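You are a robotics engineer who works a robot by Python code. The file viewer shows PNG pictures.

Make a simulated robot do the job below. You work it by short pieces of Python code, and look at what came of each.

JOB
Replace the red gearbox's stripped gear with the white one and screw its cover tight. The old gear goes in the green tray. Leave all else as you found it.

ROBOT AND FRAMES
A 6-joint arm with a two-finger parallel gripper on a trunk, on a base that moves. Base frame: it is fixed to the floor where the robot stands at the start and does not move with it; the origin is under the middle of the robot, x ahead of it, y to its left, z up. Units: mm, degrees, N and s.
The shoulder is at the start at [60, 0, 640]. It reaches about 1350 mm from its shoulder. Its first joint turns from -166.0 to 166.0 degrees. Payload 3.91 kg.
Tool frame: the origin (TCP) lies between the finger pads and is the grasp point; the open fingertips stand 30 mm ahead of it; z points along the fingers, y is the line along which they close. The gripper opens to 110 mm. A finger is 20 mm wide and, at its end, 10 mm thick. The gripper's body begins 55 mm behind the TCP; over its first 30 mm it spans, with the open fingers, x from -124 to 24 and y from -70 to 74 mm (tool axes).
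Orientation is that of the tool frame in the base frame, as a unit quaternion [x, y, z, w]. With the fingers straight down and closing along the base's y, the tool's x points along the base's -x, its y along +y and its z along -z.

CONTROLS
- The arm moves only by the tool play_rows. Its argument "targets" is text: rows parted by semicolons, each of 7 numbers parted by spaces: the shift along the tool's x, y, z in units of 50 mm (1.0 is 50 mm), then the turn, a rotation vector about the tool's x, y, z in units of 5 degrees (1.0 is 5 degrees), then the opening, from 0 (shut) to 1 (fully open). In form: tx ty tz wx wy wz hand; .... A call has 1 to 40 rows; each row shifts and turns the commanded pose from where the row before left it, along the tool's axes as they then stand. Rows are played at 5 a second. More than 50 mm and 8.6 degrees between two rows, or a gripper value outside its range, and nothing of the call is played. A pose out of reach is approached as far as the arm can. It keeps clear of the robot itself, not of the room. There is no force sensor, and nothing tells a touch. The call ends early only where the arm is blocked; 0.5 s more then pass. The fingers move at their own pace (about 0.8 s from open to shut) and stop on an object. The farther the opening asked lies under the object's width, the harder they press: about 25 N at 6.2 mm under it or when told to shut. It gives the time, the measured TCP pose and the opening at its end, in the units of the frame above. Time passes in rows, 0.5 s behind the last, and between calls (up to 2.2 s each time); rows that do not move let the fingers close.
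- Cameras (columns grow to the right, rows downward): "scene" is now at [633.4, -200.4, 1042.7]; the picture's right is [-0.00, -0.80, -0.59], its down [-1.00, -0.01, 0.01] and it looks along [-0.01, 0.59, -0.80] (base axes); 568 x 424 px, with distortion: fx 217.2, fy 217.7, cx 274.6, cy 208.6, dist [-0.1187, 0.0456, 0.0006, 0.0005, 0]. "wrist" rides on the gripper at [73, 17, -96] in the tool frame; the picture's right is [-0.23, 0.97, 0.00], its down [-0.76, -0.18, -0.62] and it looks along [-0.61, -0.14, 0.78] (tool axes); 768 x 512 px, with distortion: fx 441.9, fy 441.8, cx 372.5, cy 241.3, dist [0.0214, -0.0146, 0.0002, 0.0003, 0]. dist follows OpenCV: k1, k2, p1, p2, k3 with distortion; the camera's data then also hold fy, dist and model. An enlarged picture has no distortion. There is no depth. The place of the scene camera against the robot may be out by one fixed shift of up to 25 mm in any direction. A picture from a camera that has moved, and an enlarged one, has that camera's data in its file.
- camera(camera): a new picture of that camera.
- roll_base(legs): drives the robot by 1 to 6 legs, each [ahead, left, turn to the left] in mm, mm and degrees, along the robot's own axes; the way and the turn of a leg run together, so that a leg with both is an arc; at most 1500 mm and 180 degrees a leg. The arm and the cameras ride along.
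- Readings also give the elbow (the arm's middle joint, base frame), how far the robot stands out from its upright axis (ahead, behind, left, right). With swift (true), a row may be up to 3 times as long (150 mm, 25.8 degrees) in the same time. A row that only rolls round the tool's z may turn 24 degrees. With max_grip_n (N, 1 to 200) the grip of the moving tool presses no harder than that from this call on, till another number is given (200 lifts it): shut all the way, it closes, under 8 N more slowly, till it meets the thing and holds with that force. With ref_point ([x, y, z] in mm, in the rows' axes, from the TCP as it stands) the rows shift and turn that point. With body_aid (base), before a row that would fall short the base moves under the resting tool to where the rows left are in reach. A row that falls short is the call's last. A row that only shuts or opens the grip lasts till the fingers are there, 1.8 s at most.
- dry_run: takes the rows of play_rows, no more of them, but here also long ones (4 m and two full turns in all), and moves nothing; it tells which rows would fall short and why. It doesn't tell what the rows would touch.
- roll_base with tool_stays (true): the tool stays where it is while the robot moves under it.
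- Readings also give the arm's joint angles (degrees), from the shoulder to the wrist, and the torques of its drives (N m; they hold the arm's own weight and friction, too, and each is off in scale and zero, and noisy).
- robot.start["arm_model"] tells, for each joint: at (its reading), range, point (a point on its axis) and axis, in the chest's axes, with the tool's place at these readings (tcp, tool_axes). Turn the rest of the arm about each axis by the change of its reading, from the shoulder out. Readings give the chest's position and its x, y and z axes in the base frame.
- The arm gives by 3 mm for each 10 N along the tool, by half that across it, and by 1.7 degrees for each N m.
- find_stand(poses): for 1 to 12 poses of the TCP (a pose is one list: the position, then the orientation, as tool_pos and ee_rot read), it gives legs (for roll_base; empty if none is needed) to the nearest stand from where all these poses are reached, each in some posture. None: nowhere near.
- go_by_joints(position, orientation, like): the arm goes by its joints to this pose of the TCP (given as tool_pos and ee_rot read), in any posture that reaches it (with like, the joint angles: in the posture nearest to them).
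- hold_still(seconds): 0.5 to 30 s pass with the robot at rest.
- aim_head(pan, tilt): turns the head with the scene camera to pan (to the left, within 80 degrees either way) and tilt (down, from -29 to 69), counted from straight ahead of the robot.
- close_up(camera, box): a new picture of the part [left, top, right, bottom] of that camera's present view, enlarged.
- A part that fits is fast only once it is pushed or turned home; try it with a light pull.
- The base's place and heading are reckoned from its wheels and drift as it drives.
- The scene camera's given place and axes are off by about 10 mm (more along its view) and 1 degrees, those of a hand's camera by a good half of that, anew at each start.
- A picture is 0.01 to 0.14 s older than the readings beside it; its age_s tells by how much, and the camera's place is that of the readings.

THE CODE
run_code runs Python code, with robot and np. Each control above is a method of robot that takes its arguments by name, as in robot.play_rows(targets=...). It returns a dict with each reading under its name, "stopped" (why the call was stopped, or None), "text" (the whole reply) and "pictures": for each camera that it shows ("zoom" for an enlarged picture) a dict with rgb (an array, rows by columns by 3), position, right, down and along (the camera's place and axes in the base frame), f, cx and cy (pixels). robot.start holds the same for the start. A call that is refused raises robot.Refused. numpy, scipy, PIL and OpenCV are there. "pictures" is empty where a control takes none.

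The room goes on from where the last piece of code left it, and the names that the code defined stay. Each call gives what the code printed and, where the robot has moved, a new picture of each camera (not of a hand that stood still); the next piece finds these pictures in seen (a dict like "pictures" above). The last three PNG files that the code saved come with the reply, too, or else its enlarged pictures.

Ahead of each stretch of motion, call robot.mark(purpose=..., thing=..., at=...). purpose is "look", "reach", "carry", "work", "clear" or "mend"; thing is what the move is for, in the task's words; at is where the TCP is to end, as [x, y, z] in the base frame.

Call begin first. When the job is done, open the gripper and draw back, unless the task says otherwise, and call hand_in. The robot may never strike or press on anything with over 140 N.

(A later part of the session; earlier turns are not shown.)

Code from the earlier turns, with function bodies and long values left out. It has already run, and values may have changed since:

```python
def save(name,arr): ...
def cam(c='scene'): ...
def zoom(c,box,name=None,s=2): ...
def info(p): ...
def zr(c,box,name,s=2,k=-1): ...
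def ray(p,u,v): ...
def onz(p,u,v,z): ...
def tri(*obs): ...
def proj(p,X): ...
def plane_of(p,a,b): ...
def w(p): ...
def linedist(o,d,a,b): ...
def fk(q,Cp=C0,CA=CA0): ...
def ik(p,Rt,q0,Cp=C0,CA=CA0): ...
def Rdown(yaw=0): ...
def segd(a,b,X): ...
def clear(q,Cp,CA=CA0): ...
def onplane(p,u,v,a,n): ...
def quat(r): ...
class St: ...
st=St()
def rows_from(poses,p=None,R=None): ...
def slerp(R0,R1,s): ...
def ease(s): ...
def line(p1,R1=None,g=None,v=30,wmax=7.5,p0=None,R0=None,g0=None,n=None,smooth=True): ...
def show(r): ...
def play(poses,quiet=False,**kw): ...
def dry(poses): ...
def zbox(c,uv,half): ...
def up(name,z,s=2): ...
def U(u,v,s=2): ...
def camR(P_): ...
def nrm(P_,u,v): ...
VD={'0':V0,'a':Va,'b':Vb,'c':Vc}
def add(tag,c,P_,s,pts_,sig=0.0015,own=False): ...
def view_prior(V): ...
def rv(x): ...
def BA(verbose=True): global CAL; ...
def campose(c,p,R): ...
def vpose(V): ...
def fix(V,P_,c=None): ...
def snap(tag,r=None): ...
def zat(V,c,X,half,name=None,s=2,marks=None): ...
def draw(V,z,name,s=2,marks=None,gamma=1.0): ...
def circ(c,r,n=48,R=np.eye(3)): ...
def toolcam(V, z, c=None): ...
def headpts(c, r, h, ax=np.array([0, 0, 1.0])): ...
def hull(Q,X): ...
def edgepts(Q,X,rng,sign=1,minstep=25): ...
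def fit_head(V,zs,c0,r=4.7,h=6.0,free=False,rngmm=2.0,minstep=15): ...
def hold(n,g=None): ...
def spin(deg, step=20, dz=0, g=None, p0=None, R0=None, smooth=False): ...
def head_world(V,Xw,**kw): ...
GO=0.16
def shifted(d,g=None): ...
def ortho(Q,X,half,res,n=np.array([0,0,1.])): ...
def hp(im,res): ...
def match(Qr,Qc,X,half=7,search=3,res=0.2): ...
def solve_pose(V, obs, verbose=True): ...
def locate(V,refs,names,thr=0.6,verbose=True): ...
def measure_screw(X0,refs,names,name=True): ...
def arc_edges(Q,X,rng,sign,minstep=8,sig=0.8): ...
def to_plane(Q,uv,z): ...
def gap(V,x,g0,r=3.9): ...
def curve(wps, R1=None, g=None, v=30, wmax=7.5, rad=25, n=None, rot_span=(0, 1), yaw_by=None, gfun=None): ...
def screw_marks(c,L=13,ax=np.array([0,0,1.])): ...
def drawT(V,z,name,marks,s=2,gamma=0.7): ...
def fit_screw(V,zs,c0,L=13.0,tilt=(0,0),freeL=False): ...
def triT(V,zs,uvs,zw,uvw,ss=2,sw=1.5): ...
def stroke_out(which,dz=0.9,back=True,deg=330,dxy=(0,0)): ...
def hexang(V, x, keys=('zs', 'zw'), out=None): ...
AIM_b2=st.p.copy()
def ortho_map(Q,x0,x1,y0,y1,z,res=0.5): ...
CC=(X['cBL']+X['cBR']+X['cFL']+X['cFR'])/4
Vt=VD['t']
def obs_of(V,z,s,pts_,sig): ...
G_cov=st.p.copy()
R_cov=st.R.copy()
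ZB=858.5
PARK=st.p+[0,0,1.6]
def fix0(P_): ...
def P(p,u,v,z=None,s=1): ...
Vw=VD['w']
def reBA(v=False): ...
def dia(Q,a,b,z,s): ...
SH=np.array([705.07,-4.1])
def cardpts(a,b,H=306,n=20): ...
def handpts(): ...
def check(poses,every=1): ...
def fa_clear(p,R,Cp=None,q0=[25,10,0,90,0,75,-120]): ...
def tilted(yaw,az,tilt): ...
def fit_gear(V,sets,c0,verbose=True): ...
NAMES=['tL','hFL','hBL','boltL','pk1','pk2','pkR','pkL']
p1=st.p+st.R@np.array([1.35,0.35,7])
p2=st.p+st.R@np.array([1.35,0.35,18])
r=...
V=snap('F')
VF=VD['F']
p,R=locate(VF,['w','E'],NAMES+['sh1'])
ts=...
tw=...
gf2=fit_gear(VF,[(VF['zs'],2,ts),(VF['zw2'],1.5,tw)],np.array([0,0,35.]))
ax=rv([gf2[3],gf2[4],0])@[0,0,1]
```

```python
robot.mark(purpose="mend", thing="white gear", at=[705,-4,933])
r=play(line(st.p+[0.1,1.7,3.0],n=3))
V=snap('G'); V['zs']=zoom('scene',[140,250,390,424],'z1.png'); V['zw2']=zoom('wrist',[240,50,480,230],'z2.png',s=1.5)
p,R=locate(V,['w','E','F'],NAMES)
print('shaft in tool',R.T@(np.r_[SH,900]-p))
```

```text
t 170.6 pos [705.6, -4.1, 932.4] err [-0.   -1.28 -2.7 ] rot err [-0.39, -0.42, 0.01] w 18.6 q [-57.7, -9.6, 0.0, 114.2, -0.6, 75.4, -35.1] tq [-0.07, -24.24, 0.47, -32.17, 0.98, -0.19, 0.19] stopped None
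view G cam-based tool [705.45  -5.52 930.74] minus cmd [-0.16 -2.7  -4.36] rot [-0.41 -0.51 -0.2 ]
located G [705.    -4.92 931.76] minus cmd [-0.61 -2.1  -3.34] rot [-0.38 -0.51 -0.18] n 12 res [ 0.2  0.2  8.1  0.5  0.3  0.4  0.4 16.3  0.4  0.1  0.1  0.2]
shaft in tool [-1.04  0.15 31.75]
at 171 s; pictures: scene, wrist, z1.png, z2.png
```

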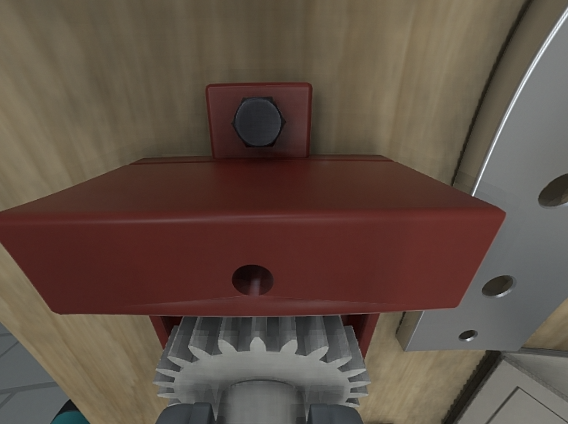

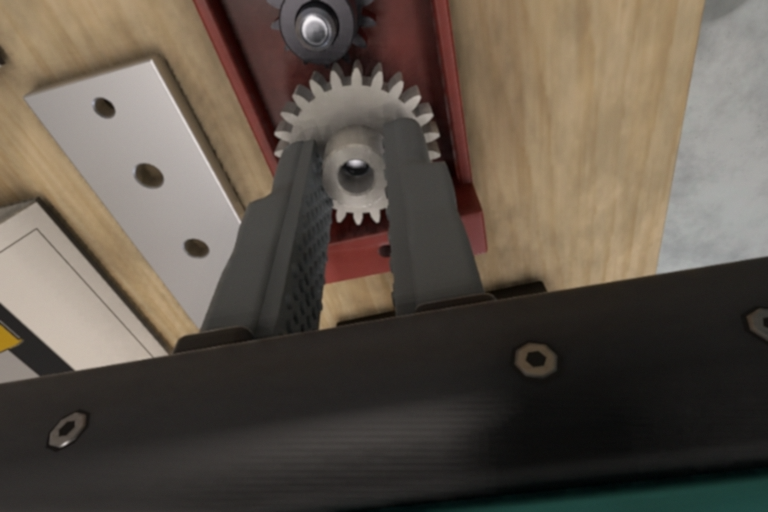

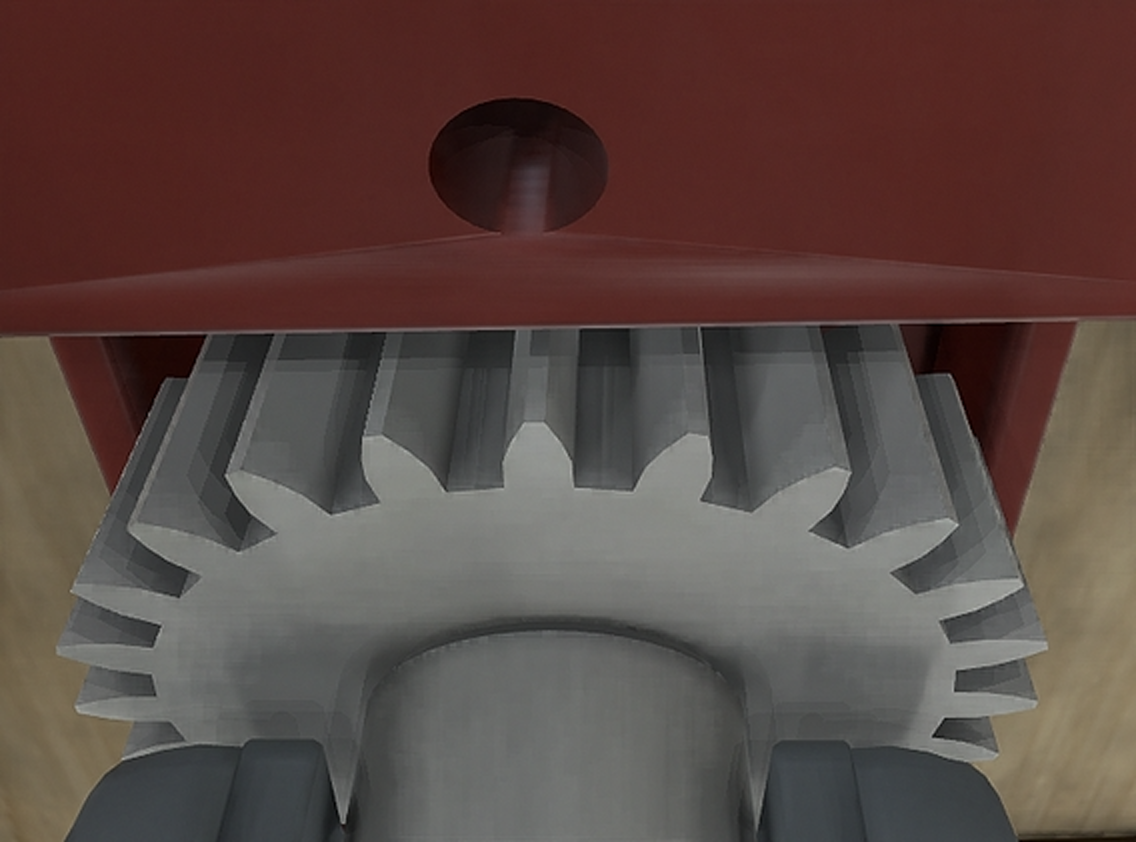

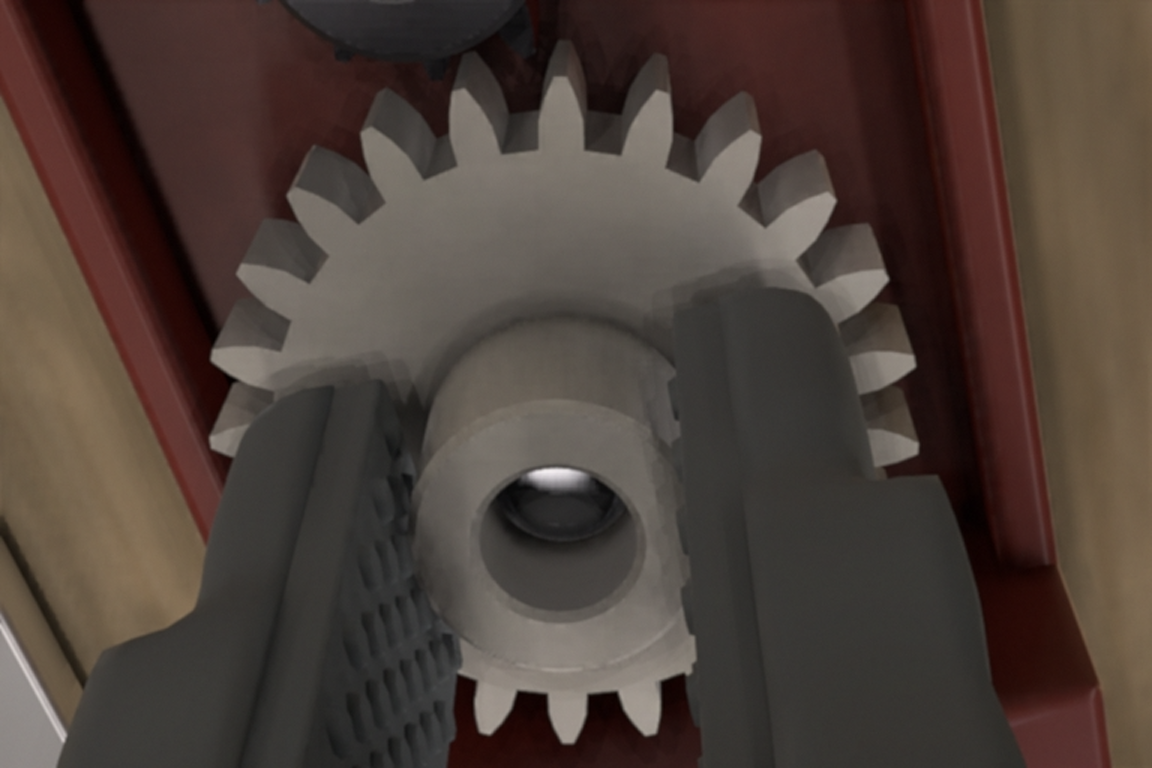

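```python
r=play(hold(2)+line(st.p+[0,-0.3,-6],n=4),max_grip_n=3)
V=snap('H'); V['zs']=zoom('scene',[140,250,390,424],'z1.png'); V['zw2']=zoom('wrist',[240,20,480,230],'z2.png',s=1.5)
p,R=locate(V,['w','E','F','G'],NAMES)
print('shaft in tool',R.T@(np.r_[SH,900]-p))
```

```text
t 172.1 pos [705.4, -5.3, 927.1] err [-0.2  -2.18 -2.  ] rot err [0.09, -0.24, -0.07] w 19.4 q [-57.5, -9.6, 0.0, 114.7, -0.3, 74.5, -35.3] tq [1.53, -23.71, 0.28, -30.07, 0.24, -0.14, 0.2] stopped None
view H cam-based tool [704.77  -4.58 926.95] minus cmd [-0.83 -1.46 -2.15] rot [ 0.02 -0.39 -0.06]
located H [705.06  -4.61 926.98] minus cmd [-0.54 -1.49 -2.12] rot [ 0.01 -0.35 -0.19] n 12 res [ 1.1  3.1 15.8  4.6  0.1  0.5  0.2 18.   0.6  0.6  1.3  0.4]
shaft in tool [-0.52  0.13 26.98]
at 172 s; pictures: scene, wrist, z1.png, z2.png
```

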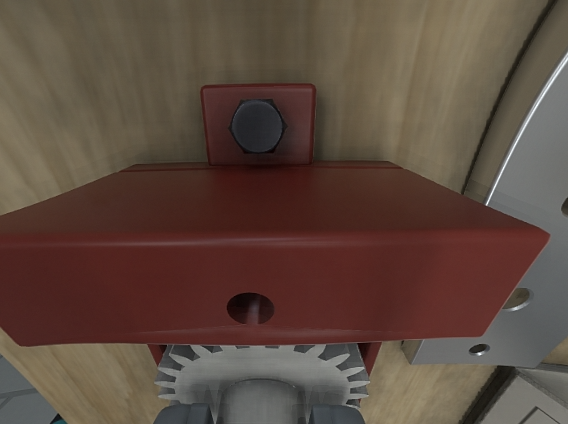

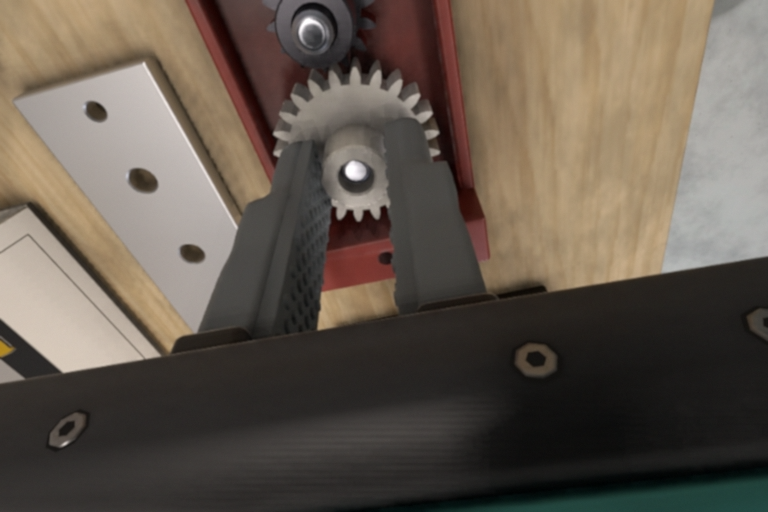

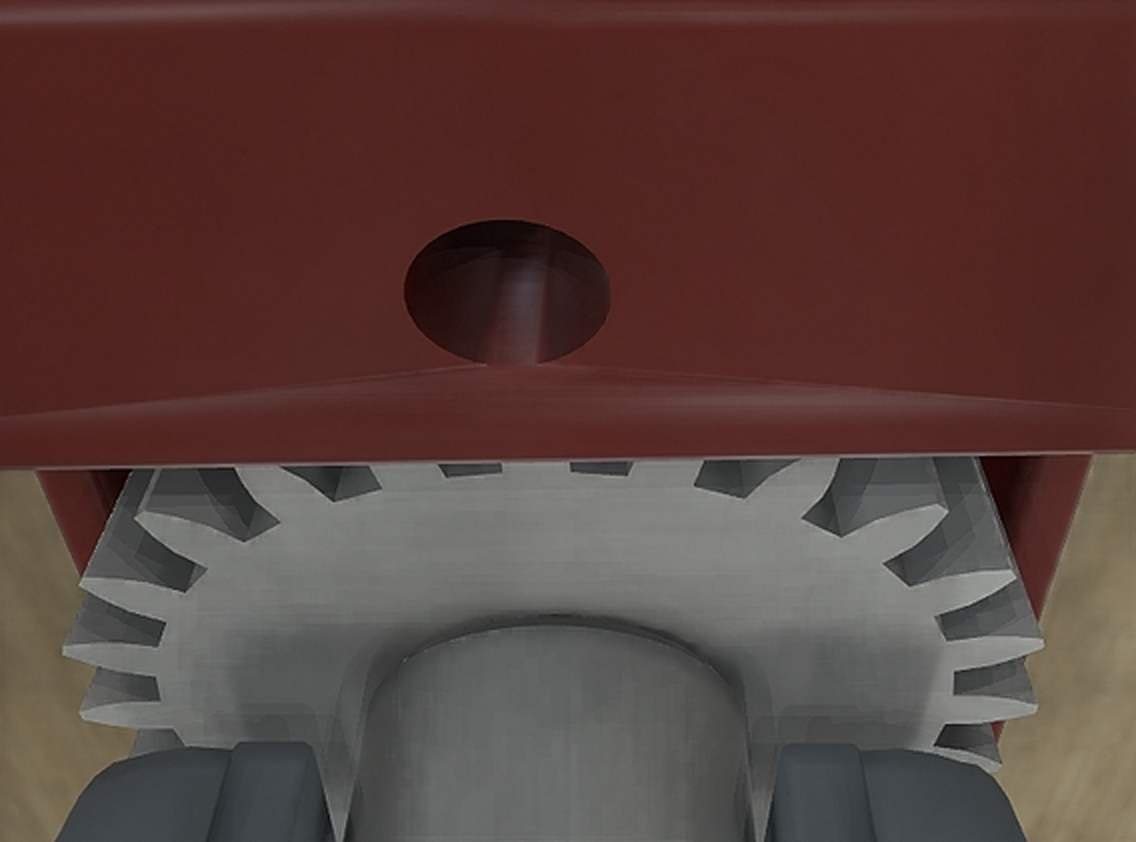

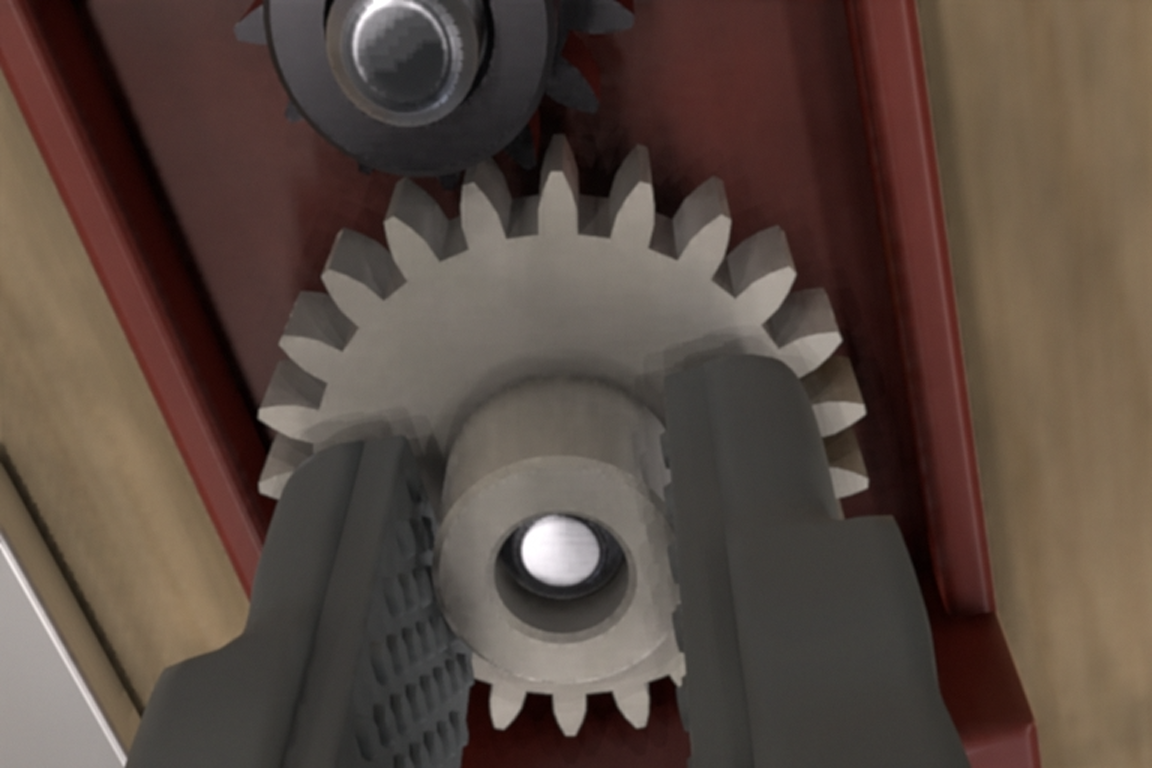

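```python
robot.mark(purpose="work", thing="white gear", at=[705,-4,915])
r=play(line(st.p+[0,0.3,-12.5],n=7))
V=snap('I'); V['zw2']=zoom('wrist',[240,20,480,230],'z2.png',s=1.5)
p,R=locate(V,['w','E','F','G','H'],NAMES)
print('shaft in tool',R.T@(np.r_[SH,900]-p))
```

```text
t 173.6 pos [705.7, -3.1, 916.0] err [ 0.1  -0.28 -0.6 ] rot err [0.09, -0.24, -0.07] w 19.4 q [-57.5, -9.3, 0.0, 115.7, -0.3, 73.3, -35.3] tq [1.39, -21.02, 0.48, -27.0, 0.28, -0.09, 0.22] stopped None
view I cam-based tool [705.65  -5.1  915.75] minus cmd [ 0.04 -2.28 -0.85] rot [ 0.08 -0.43 -0.22]
located I [705.13  -4.1  916.13] minus cmd [-0.48 -1.28 -0.47] rot [ 0.07 -0.4  -0.23] n 8 res [ 4.5  3.9  0.5 14.1  0.1  0.5  0.3  0.1]
shaft in tool [ 0.01  0.17 16.13]
at 174 s; pictures: scene, wrist, z2.png
```

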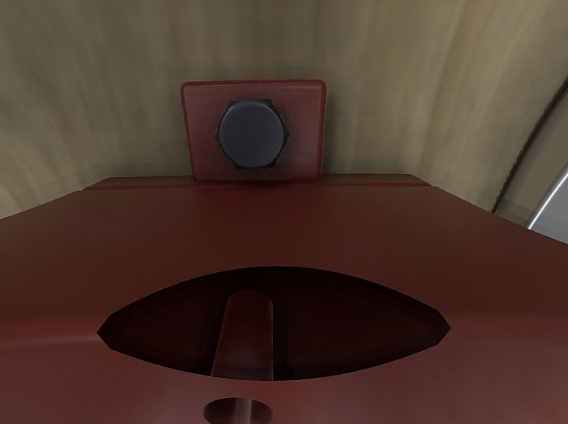

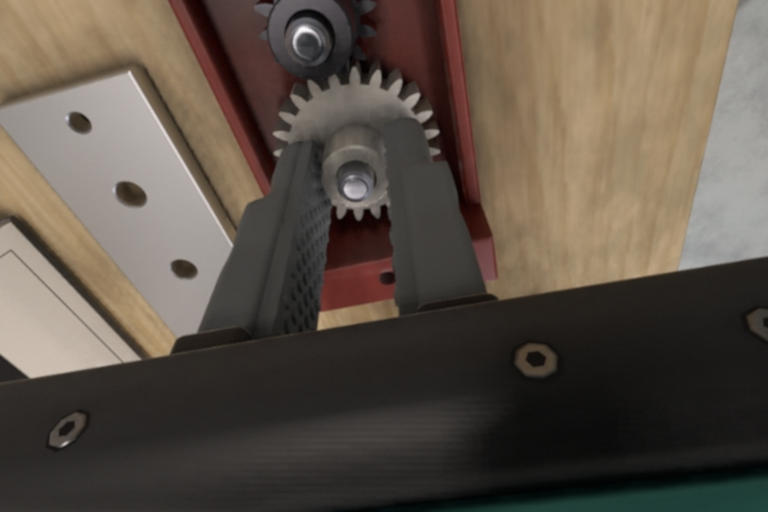

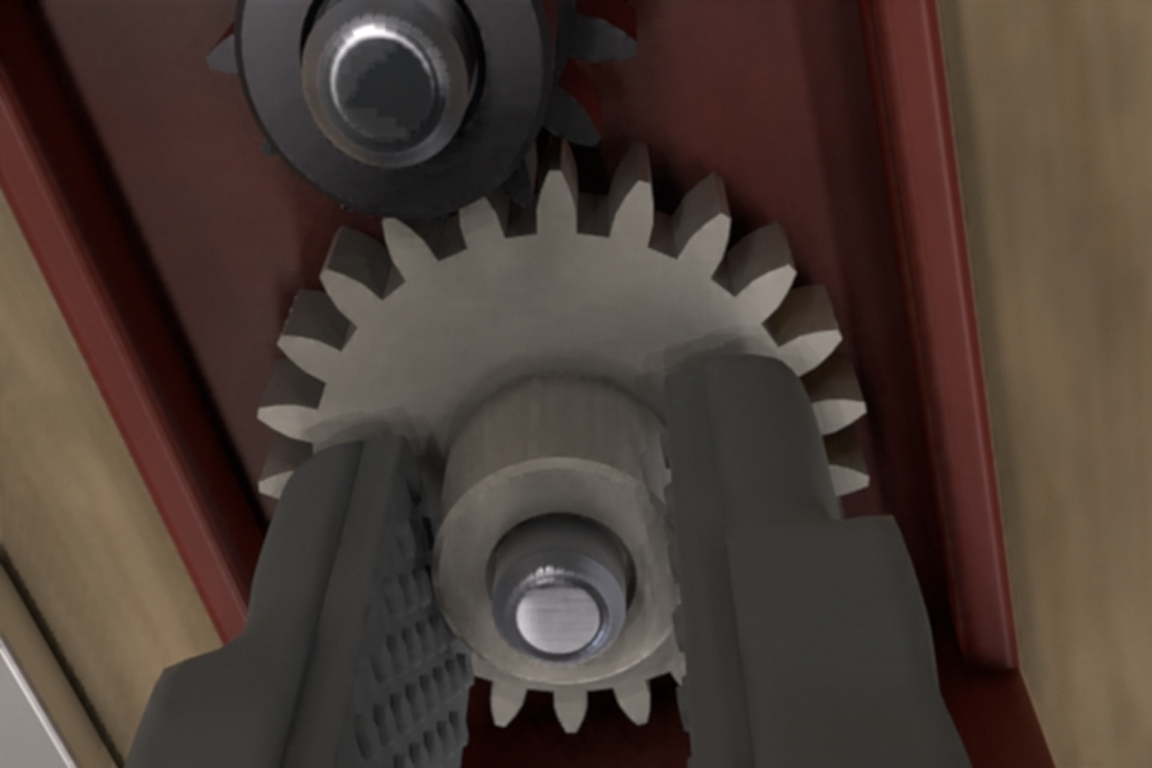

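```python
robot.mark(purpose="clear", thing="white gear", at=[712,0,966])
play([(st.p+[0,0,1.2],st.R,0.0),(st.p+[0,0,1.2],st.R,0.3)],quiet=True,max_grip_n=200)
r=play(curve([[st.p[0],st.p[1],955],[716,1,968]],R_cov,g=0.4,v=20,rad=15))
V=snap('J')
p,R=locate(V,['w','E'],NAMES)
V['zs']=zat(V,'scene',[SH[0],SH[1]-8,880],130,'z1.png')
V['zw']=zat(V,'wrist',[SH[0],SH[1]-8,880],150,'z2.png',s=1.5)
```

```text
t 175.6 pos [716.1, -0.7, 964.7] err [ 0.1 -1.7 -3.3] rot err [0.01, -0.16, -0.12] w 44.1 q [-56.7, -9.2, 0.0, 110.4, -0.2, 78.7, -37.6] tq [0.86, -24.52, 0.86, -31.86, 0.09, -0.14, 0.24] stopped None
view J cam-based tool [716.58  -0.52 965.04] minus cmd [ 0.58 -1.52 -2.96] rot [-0.11 -0.2  -0.11]
located J [715.44  -0.65 965.14] minus cmd [-0.56 -1.65 -2.86] rot [-0.07 -0.24 -0.14] n 12 res [0.3 0.7 6.6 0.2 0.1 0.4 0.7 0.4 0.4 0.2 0.1 0.6]
at 176 s; pictures: scene, wrist, z1.png, z2.png
```

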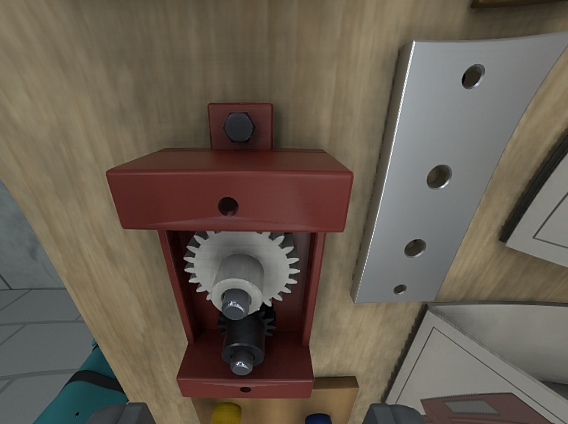

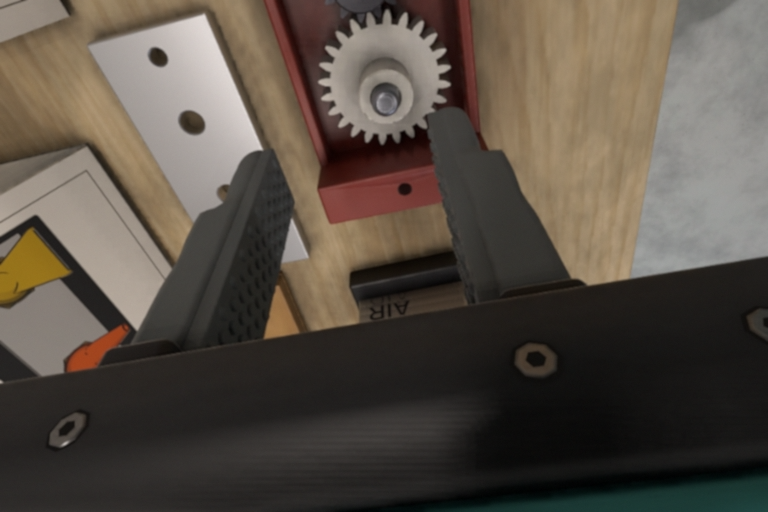

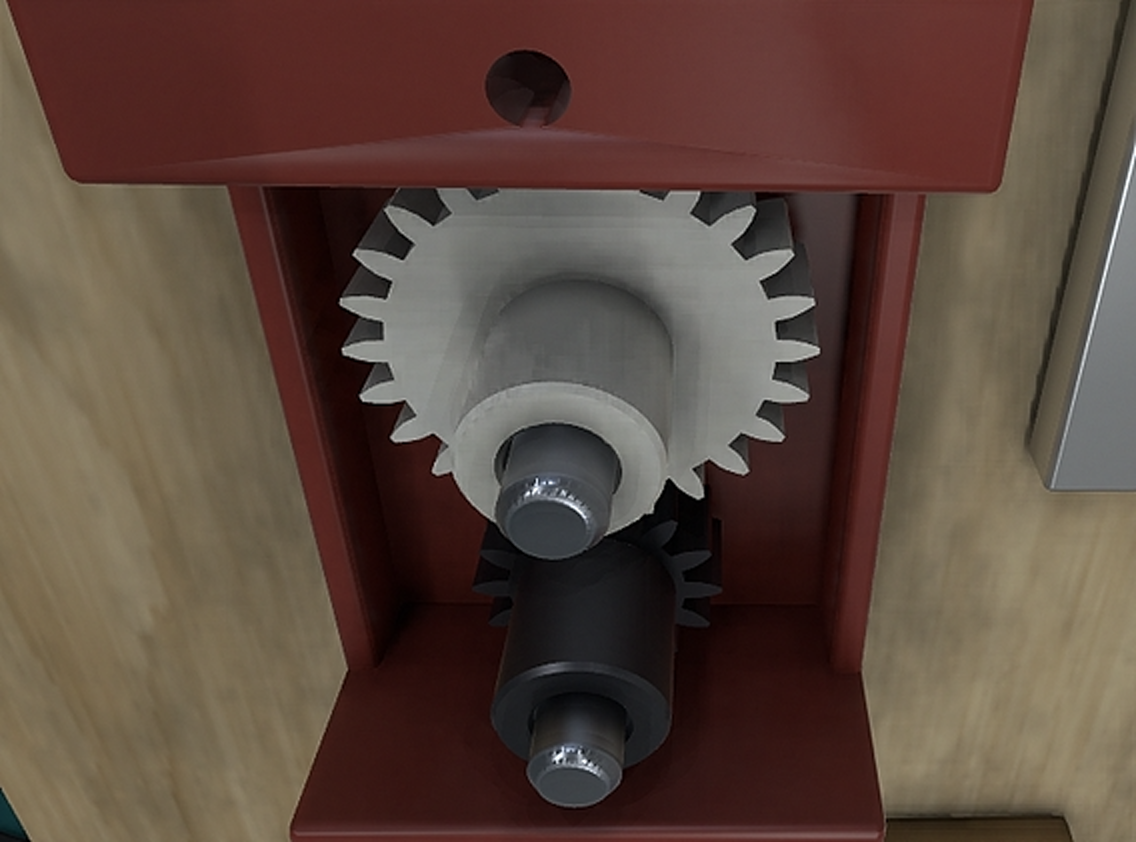

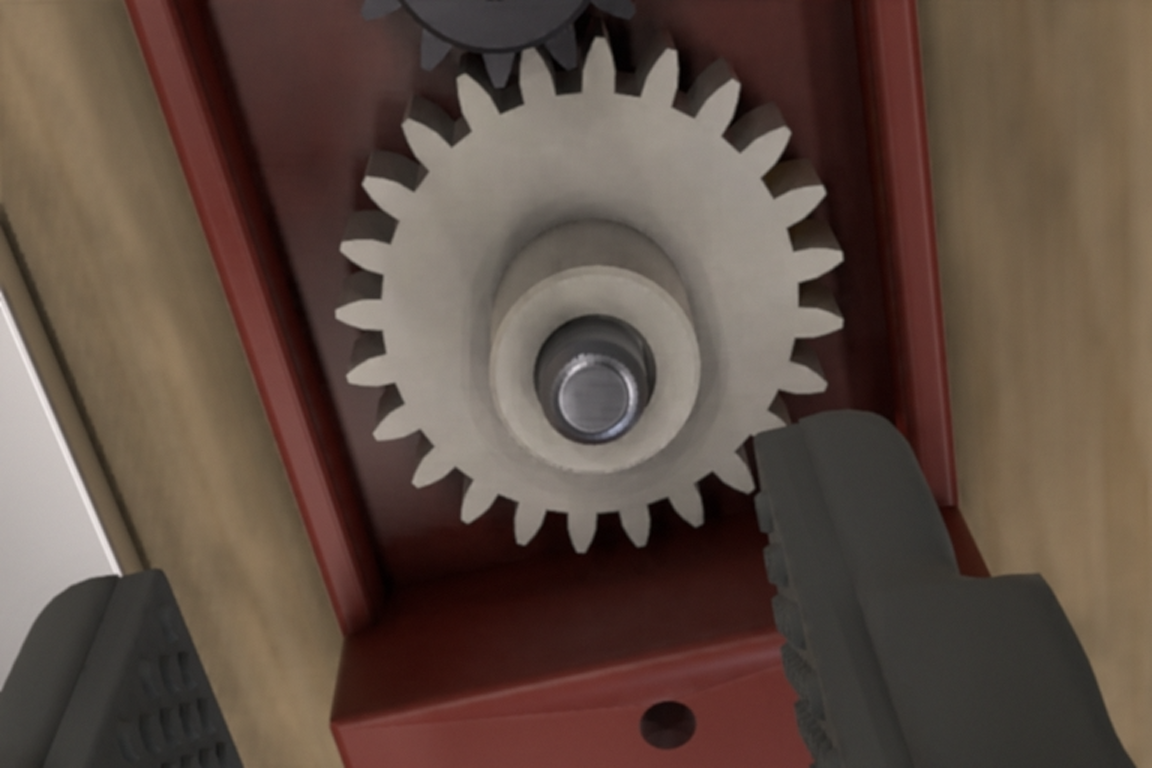

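```python
VJ=VD['J']; p,R=vpose(VJ)
ts=[(385,209),(353,254),(340,302),(342,351),(360,398),(392,439),(755,208),(794,252),(816,301),(820,350),(809,398),(784,440),(747,473),(702,497)]
tw=[(600,38),(528,48),(460,76),(404,122),(363,180),(341,247),(336,315),(349,381),(375,438),(415,486),(466,521),(523,545),(581,553),(642,547),(699,526),(673,49),(738,80),(790,130),(826,190),(842,257),(843,324),(826,390)]
g3=fit_gear(VJ,[(VJ['zs'],2,ts),(VJ['zw'],1.5,tw)],R.T@(np.r_[SH,881.2]-p)); print('world face centre',p+R@g3[:3],'axis',R@rv([g3[3],g3[4],0])@[0,0,1])
X=CAL['X']; u=X['pkL']-X['pkR']; print('parked yaw',np.degrees(np.arctan2(u[1],u[0])),np.degrees(np.arctan2(*(X['pk2']-X['pk1'])[[1,0]])),'centre',(X['pkL']+X['pkR'])/2,X['pk2']+(CC-X['h2']))
robot.mark(purpose="reach", thing="gearbox cover", at=[790.5,29.7,890])
r=play(curve([[PARK[0],PARK[1],962],PARK+[0,0,0.2]],R_cov,g=0.55,v=25,rad=30))
V=snap('K'); V['zw']=zoom('wrist',[170,20,560,330],'z2.png',s=1.5)
```

```text
gear face centre [ 2.27 11.04 83.75] tilt [-0.25 -0.61] phase -0.7 r 25.83 rms 0.099
world face centre [704.97  -3.93 881.35] axis [-0.    0.01 -1.  ]
parked yaw 94.44270052945977 94.26104388852254 centre [790.55  29.77 866.98] [790.35  29.86 865.98]
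t 177.9 pos [791.5, 29.1, 890.9] err [ 0.3 -1.7 -0.7] rot err [-0.08, -0.08, -0.12] w 60.7 q [-52.0, -1.4, 0.0, 110.6, -0.1, 70.6, -42.3] tq [1.26, -33.29, 0.55, -30.01, 0.16, -0.12, 0.2] stopped None
view K cam-based tool [790.01  31.13 889.72] minus cmd [-1.19  0.33 -1.88] rot [-0.13 -0.23 -0.18]
at 178 s; pictures: scene, wrist, z2.png
```

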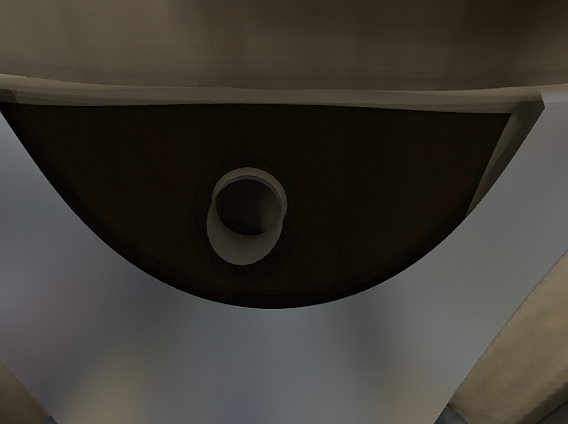

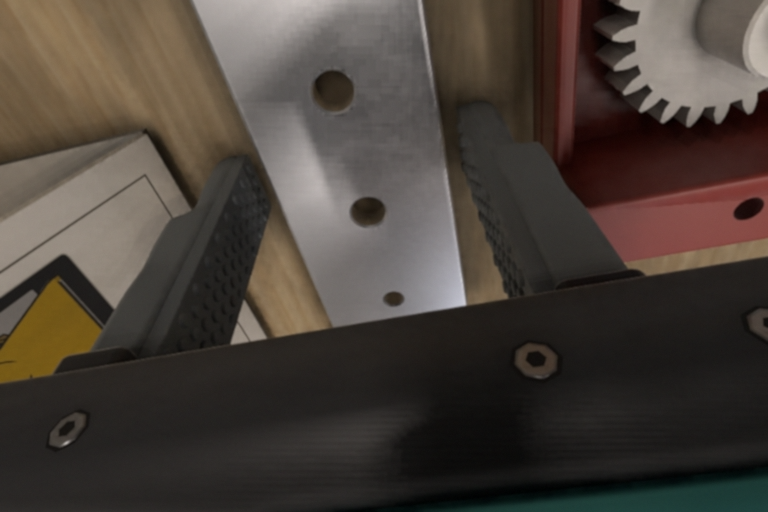

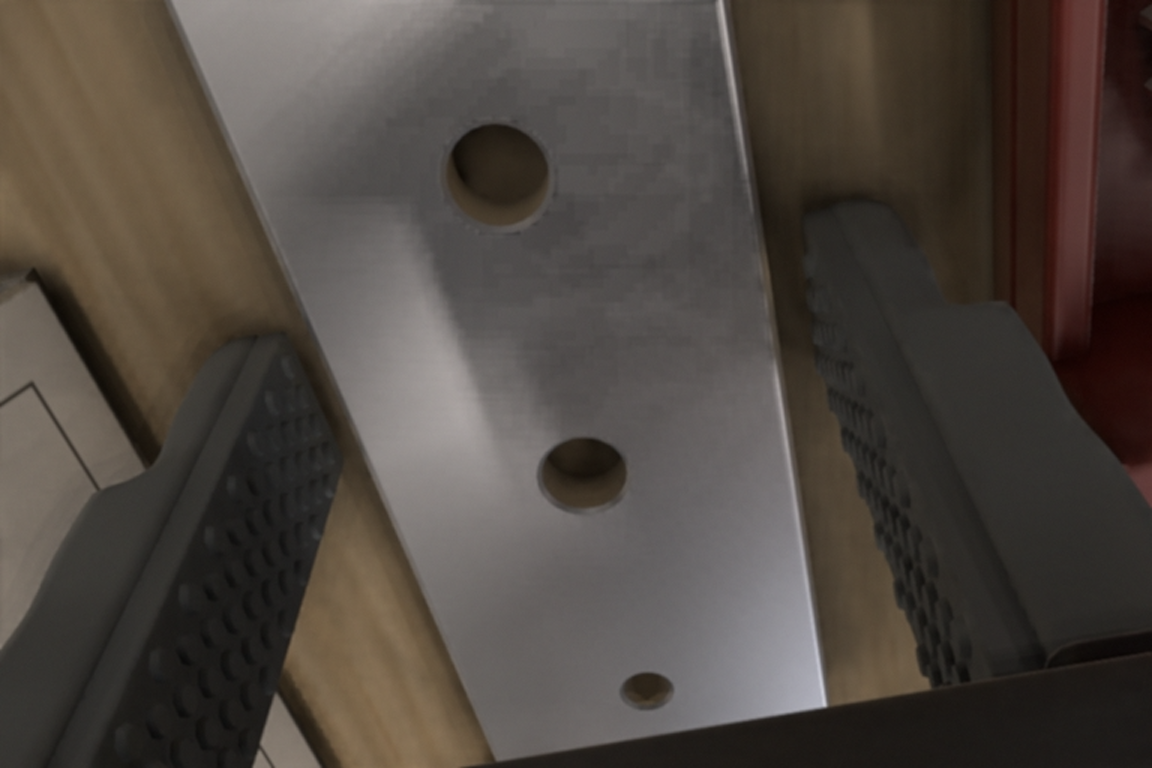

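```python
robot.mark(purpose="carry", thing="gearbox cover", at=[706,-18,929])
play([(st.p,st.R,0.0)],quiet=True)
r=play(curve([[st.p[0],st.p[1],958],[G_cov[0],G_cov[1],958],G_cov+[0,0,10]],R_cov,v=22,rad=25))
V=snap('L'); V['zw']=zoom('wrist',[170,20,560,330],'z2.png',s=1.5); V['zw2']=zoom('wrist',[270,50,400,137],'z3.png',s=1.5); V['zs']=zoom('scene',[190,0,350,110],'z1.png')
```

```text
t 181.8 pos [705.8, -18.6, 937.2] err [-1.32 -1.4  -3.6 ] rot err [-0.16, -0.01, -0.12] w 52.1 q [-56.5, -10.7, 0.0, 114.6, -0.2, 76.1, -37.8] tq [1.33, -22.16, 0.52, -32.05, 0.18, -0.33, 0.24] stopped None
view L cam-based tool [706.36 -19.08 937.07] minus cmd [-0.76 -1.88 -3.73] rot [-0.32 -0.24 -0.12]
at 182 s; pictures: scene, wrist, z2.png, z3.png, z1.png
```

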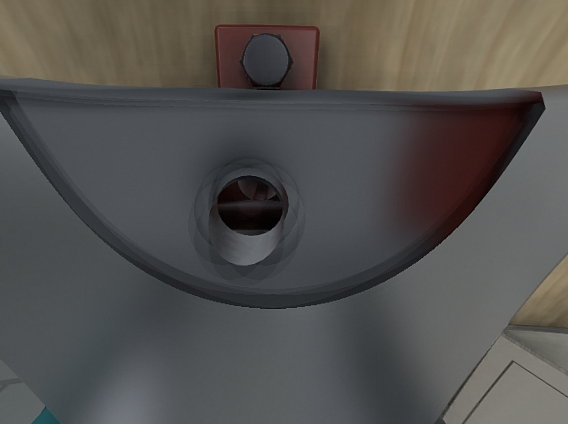

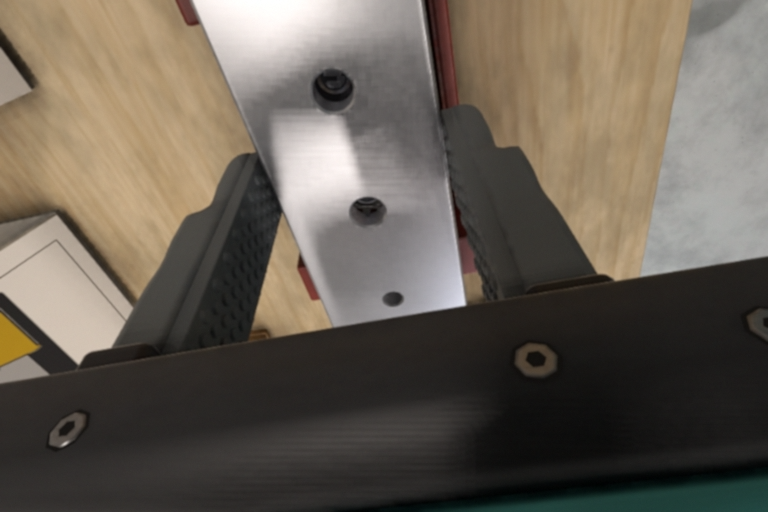

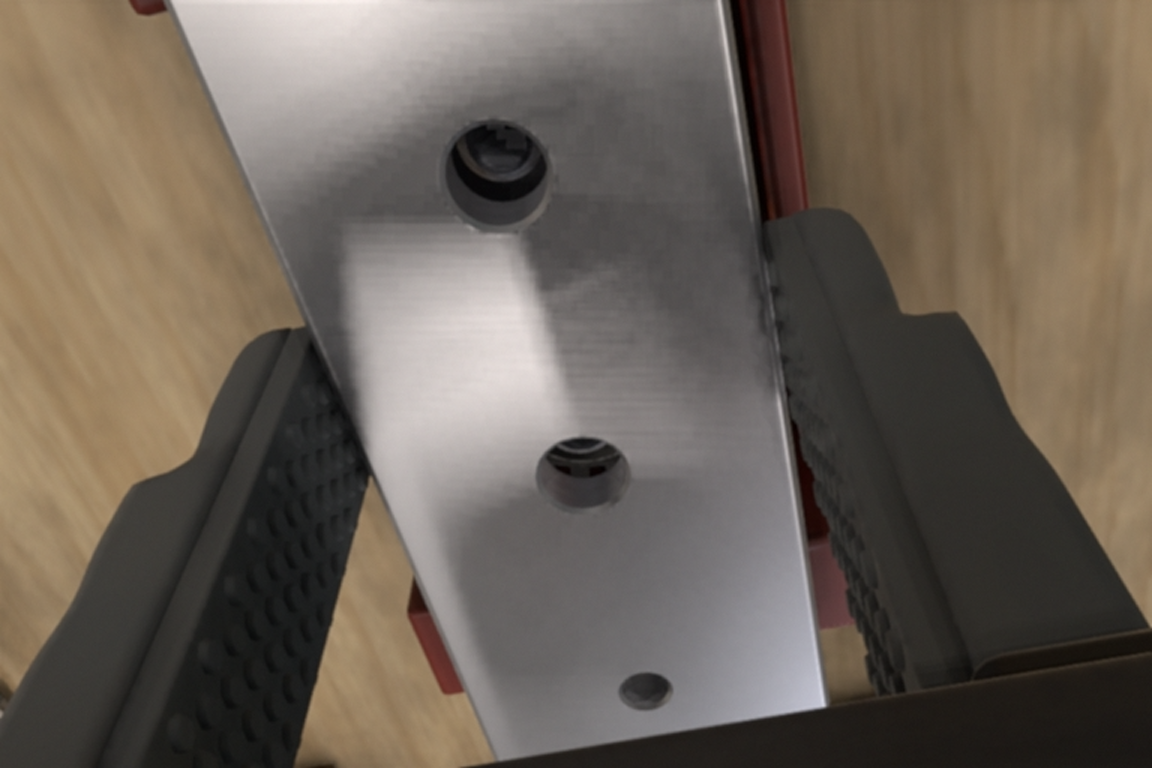

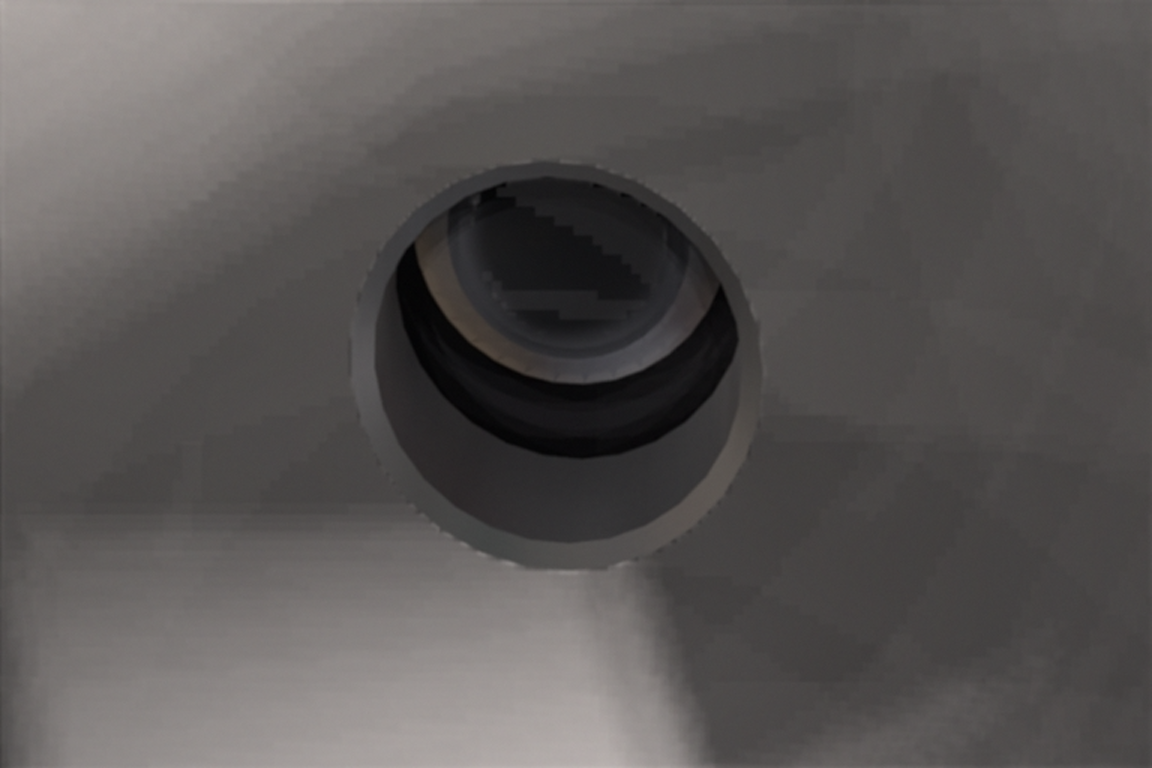

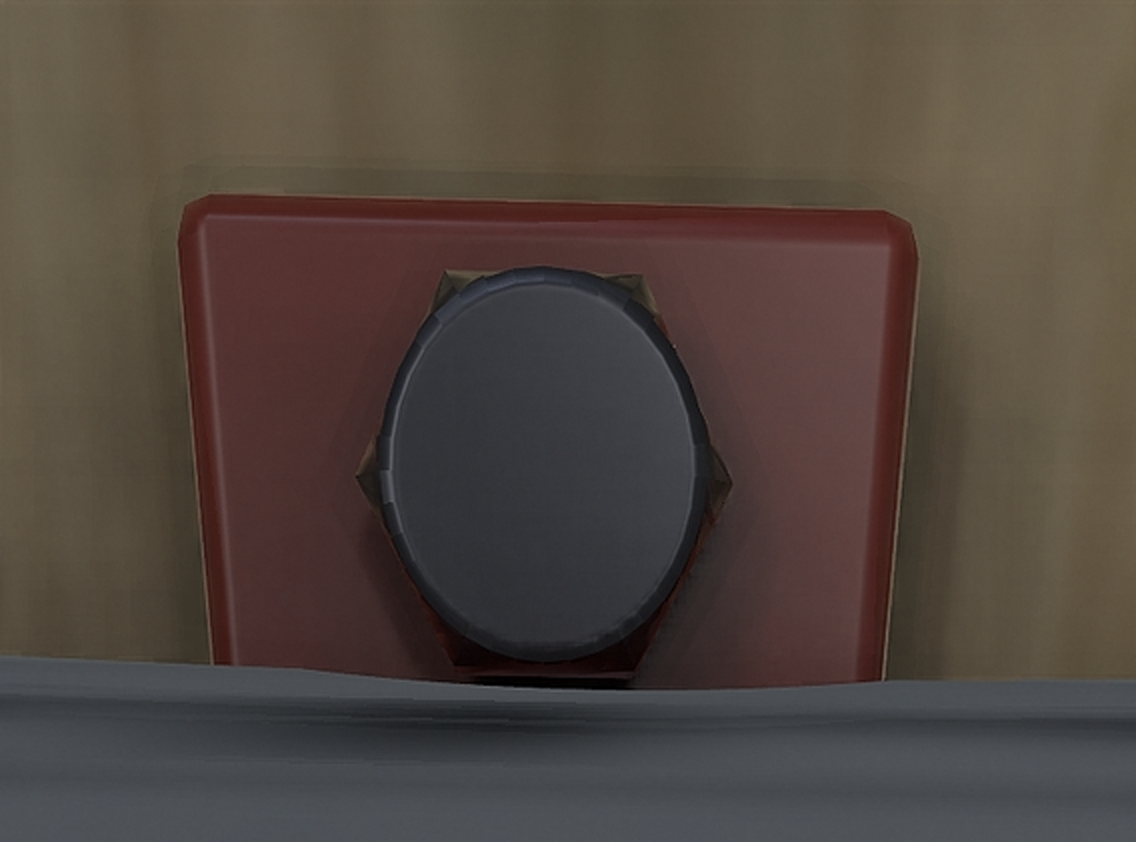

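```python
VL=VD['L']; Qt=toolcam(Vt,Vt['wrist'],'wrist')
Qf=fix(Vt,Vt['wrist'],'wrist')
CAL['X']['cardH']=onz(fix(Vw,Vw['wrist'],'wrist'),71,181,ZB+10)
obs=obs_of(VL,VL['zs'],2,dict(boltL=(543,467)),0.003)+obs_of(VL,VL['zw2'],1.5,dict(sh1=(568,236)),0.001)+obs_of(VL,VL['zw'],1.5,dict(hBL=(443,693)),0.003)
p,R=solve_pose(VL,obs)
pb,Rb=locate(VL,['t'],['boltL','hBL',[746,-60,897.2],[738,27,897.2],[780,-40,ZB],[800,-10,ZB],[640,-20,ZB],[630,10,ZB],[620,-40,ZB]],thr=0.5)
Q=toolcam(VL,VL['zw']); Q2=toolcam(VL,VL['zw2'])
hs=to_plane(Q,np.array([U(497,176,1.5),U(583,474.5,1.5),U(646,691,1.5)]),22.9); print('holes in tool',hs, to_plane(Q2,np.array([U(556,365,1.5)]),22.9))
for pp,RR in ((p,R),(pb,Rb)): print('shafts in tool',RR.T@(np.r_[CAL['X']['h1'][:2],903]-pp),RR.T@(np.r_[CAL['X']['h2'][:2],903]-pp),RR.T@(np.r_[CAL['X']['oL'][:2],898]-pp))
print('shaft1 by ray',to_plane(Q2,np.array([U(568,236,1.5)]),34.0))
```

```text
located L [705.94 -18.39 937.54] minus cmd [-1.19 -1.2  -3.26] rot [-0.38 -0.24 -0.12] n 3 res [1.1 2.8 0.2]
located L [705.81 -18.14 937.19] minus cmd [-1.31 -0.94 -3.61] rot [-0.31 -0.21 -0.14] n 5 res [0.6 0.5 0.1 4.2 1.9]
holes in tool [[ 23.85   0.07  22.9 ]
 [-14.66  -0.02  22.9 ]
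 [-54.19  -0.02  22.9 ]] [[23.86 -0.02 22.9 ]]
shafts in tool [23.73 -0.16 34.71] [-14.59  -0.22  34.44] [-53.63  -0.41  39.17]
shafts in tool [24.05 -0.3  34.32] [-14.27  -0.33  34.11] [-53.31  -0.51  38.89]
shaft1 by ray [[24.04 -0.24 34.  ]]
at 182 s; pictures: none, as the robot has not moved
```

```python
r=play(line(st.p+st.R@np.array([0.1,-0.25,9.6]),n=6))
V=snap('M'); V['zw']=zoom('wrist',[170,20,560,330],'z2.png',s=1.5)
```

```text
t 183.2 pos [705.4, -17.9, 928.6] err [-1.98 -0.62 -2.6 ] rot err [-0.08, -0.08, -0.12] w 52.1 q [-56.5, -10.6, 0.0, 115.4, -0.2, 75.1, -37.8] tq [0.88, -22.12, 0.33, -31.6, 0.16, -0.29, 0.24] stopped None
view M cam-based tool [707.24 -18.57 928.84] minus cmd [-0.14 -1.29 -2.36] rot [-0.2  -0.26 -0.08]
at 183 s; pictures: scene, wrist, z2.png
```

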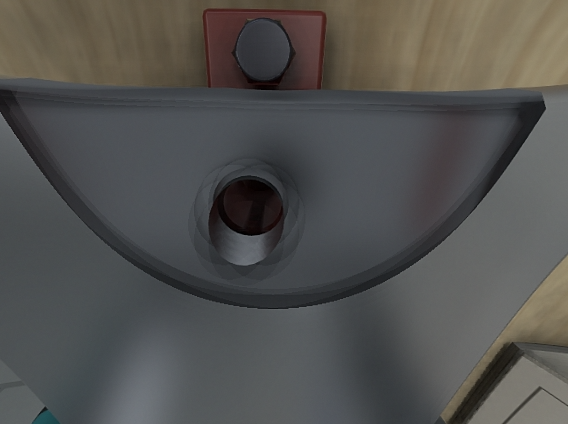

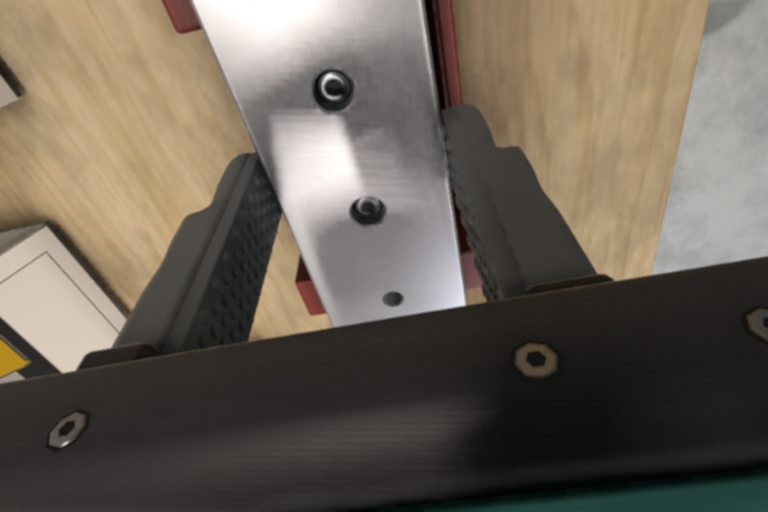

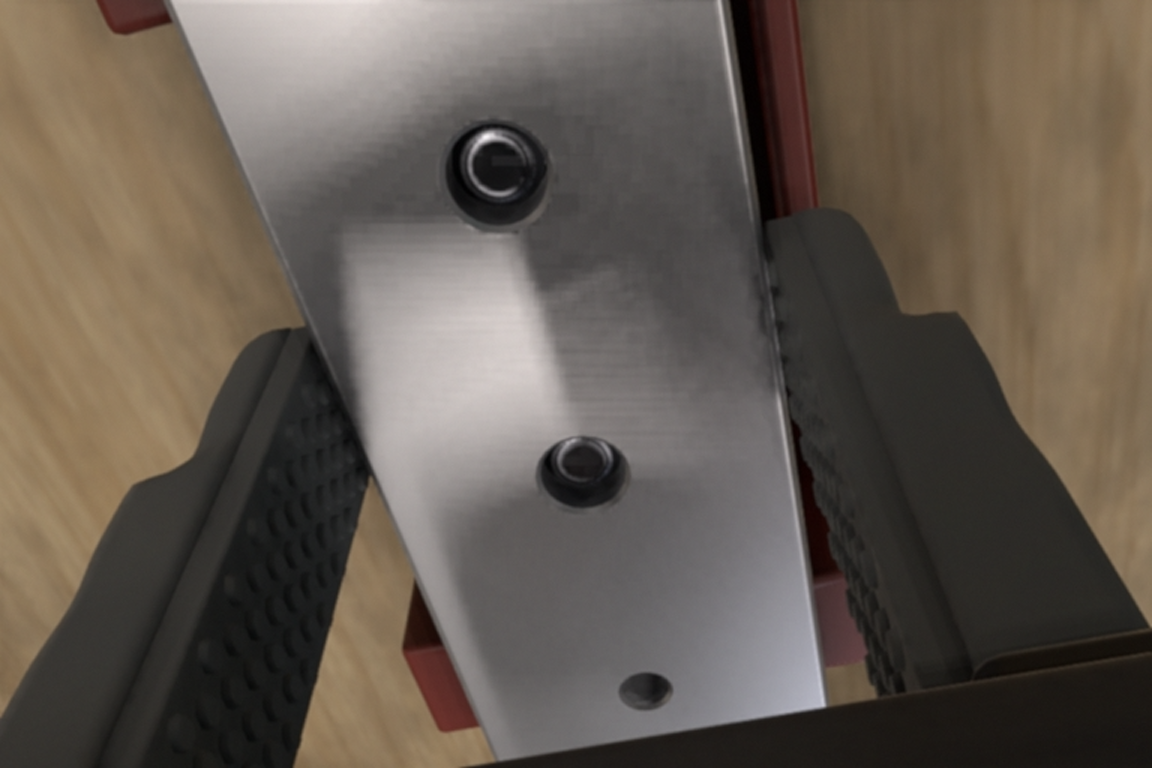

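```python
robot.mark(purpose="work", thing="gearbox cover", at=[706,-18,928])
r=play(line(st.p+[0,0,-3.0],n=2))
V=snap('N'); p,R=locate(V,['t'],['boltL','hBL','hFL','h1','h2'],thr=0.5)
robot.mark(purpose="clear", thing="gearbox cover", at=[706,-18,970])
play([(st.p+[0,0,2.5],st.R,0.0),(st.p+[0,0,2.5],st.R,0.58)],quiet=True)
robot.mark(purpose="reach", thing="left cover screw", at=[794,157.5,909])
r=play(curve([[st.p[0],st.p[1],972],[AIM_b2[0],AIM_b2[1],975],AIM_b2+[0,0,14]],Rdown(95),v=30,rad=28,gfun=lambda s:0.58 if s<0.33 else GO))
V=snap('O'); X0=np.array([794.4,157.6,884])
V['zs']=zat(V,'scene',X0,90,'z1.png'); V['zw']=zat(V,'wrist',X0,100,'z2.png',s=1.5)
```

```text
t 183.6 pos [705.3, -18.0, 928.2] err [-2.08 -0.72  0.  ] rot err [-0.08, -0.08, -0.12] w 52.1 q [-56.4, -10.6, 0.0, 115.4, -0.1, 75.1, -37.9] tq [1.37, -17.87, 0.31, -26.42, -0.24, -0.26, 0.27] stopped None
view N cam-based tool [707.18 -18.66 928.53] minus cmd [-0.21 -1.38  0.33] rot [-0.2  -0.22 -0.08]
located N [706.28 -18.45 928.4 ] minus cmd [-1.1  -1.18  0.2 ] rot [-0.2  -0.22 -0.14] n 3 res [0.5 0.3 0.3]
t 187.5 pos [794.4, 157.0, 922.4] err [-0.89 -1.36 -1.92] rot err [-0.15, -0.17, -0.22] w 17.6 q [-58.4, 8.1, 0.0, 96.2, -0.3, 75.5, -35.9] tq [1.36, -50.67, 0.09, -30.79, 0.17, -0.28, 0.2] stopped None
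view O cam-based tool [795.61 157.12 920.48] minus cmd [ 0.32 -1.25 -3.84] rot [-0.26 -0.33 -0.29]
at 187 s; pictures: scene, wrist, z1.png, z2.png
```

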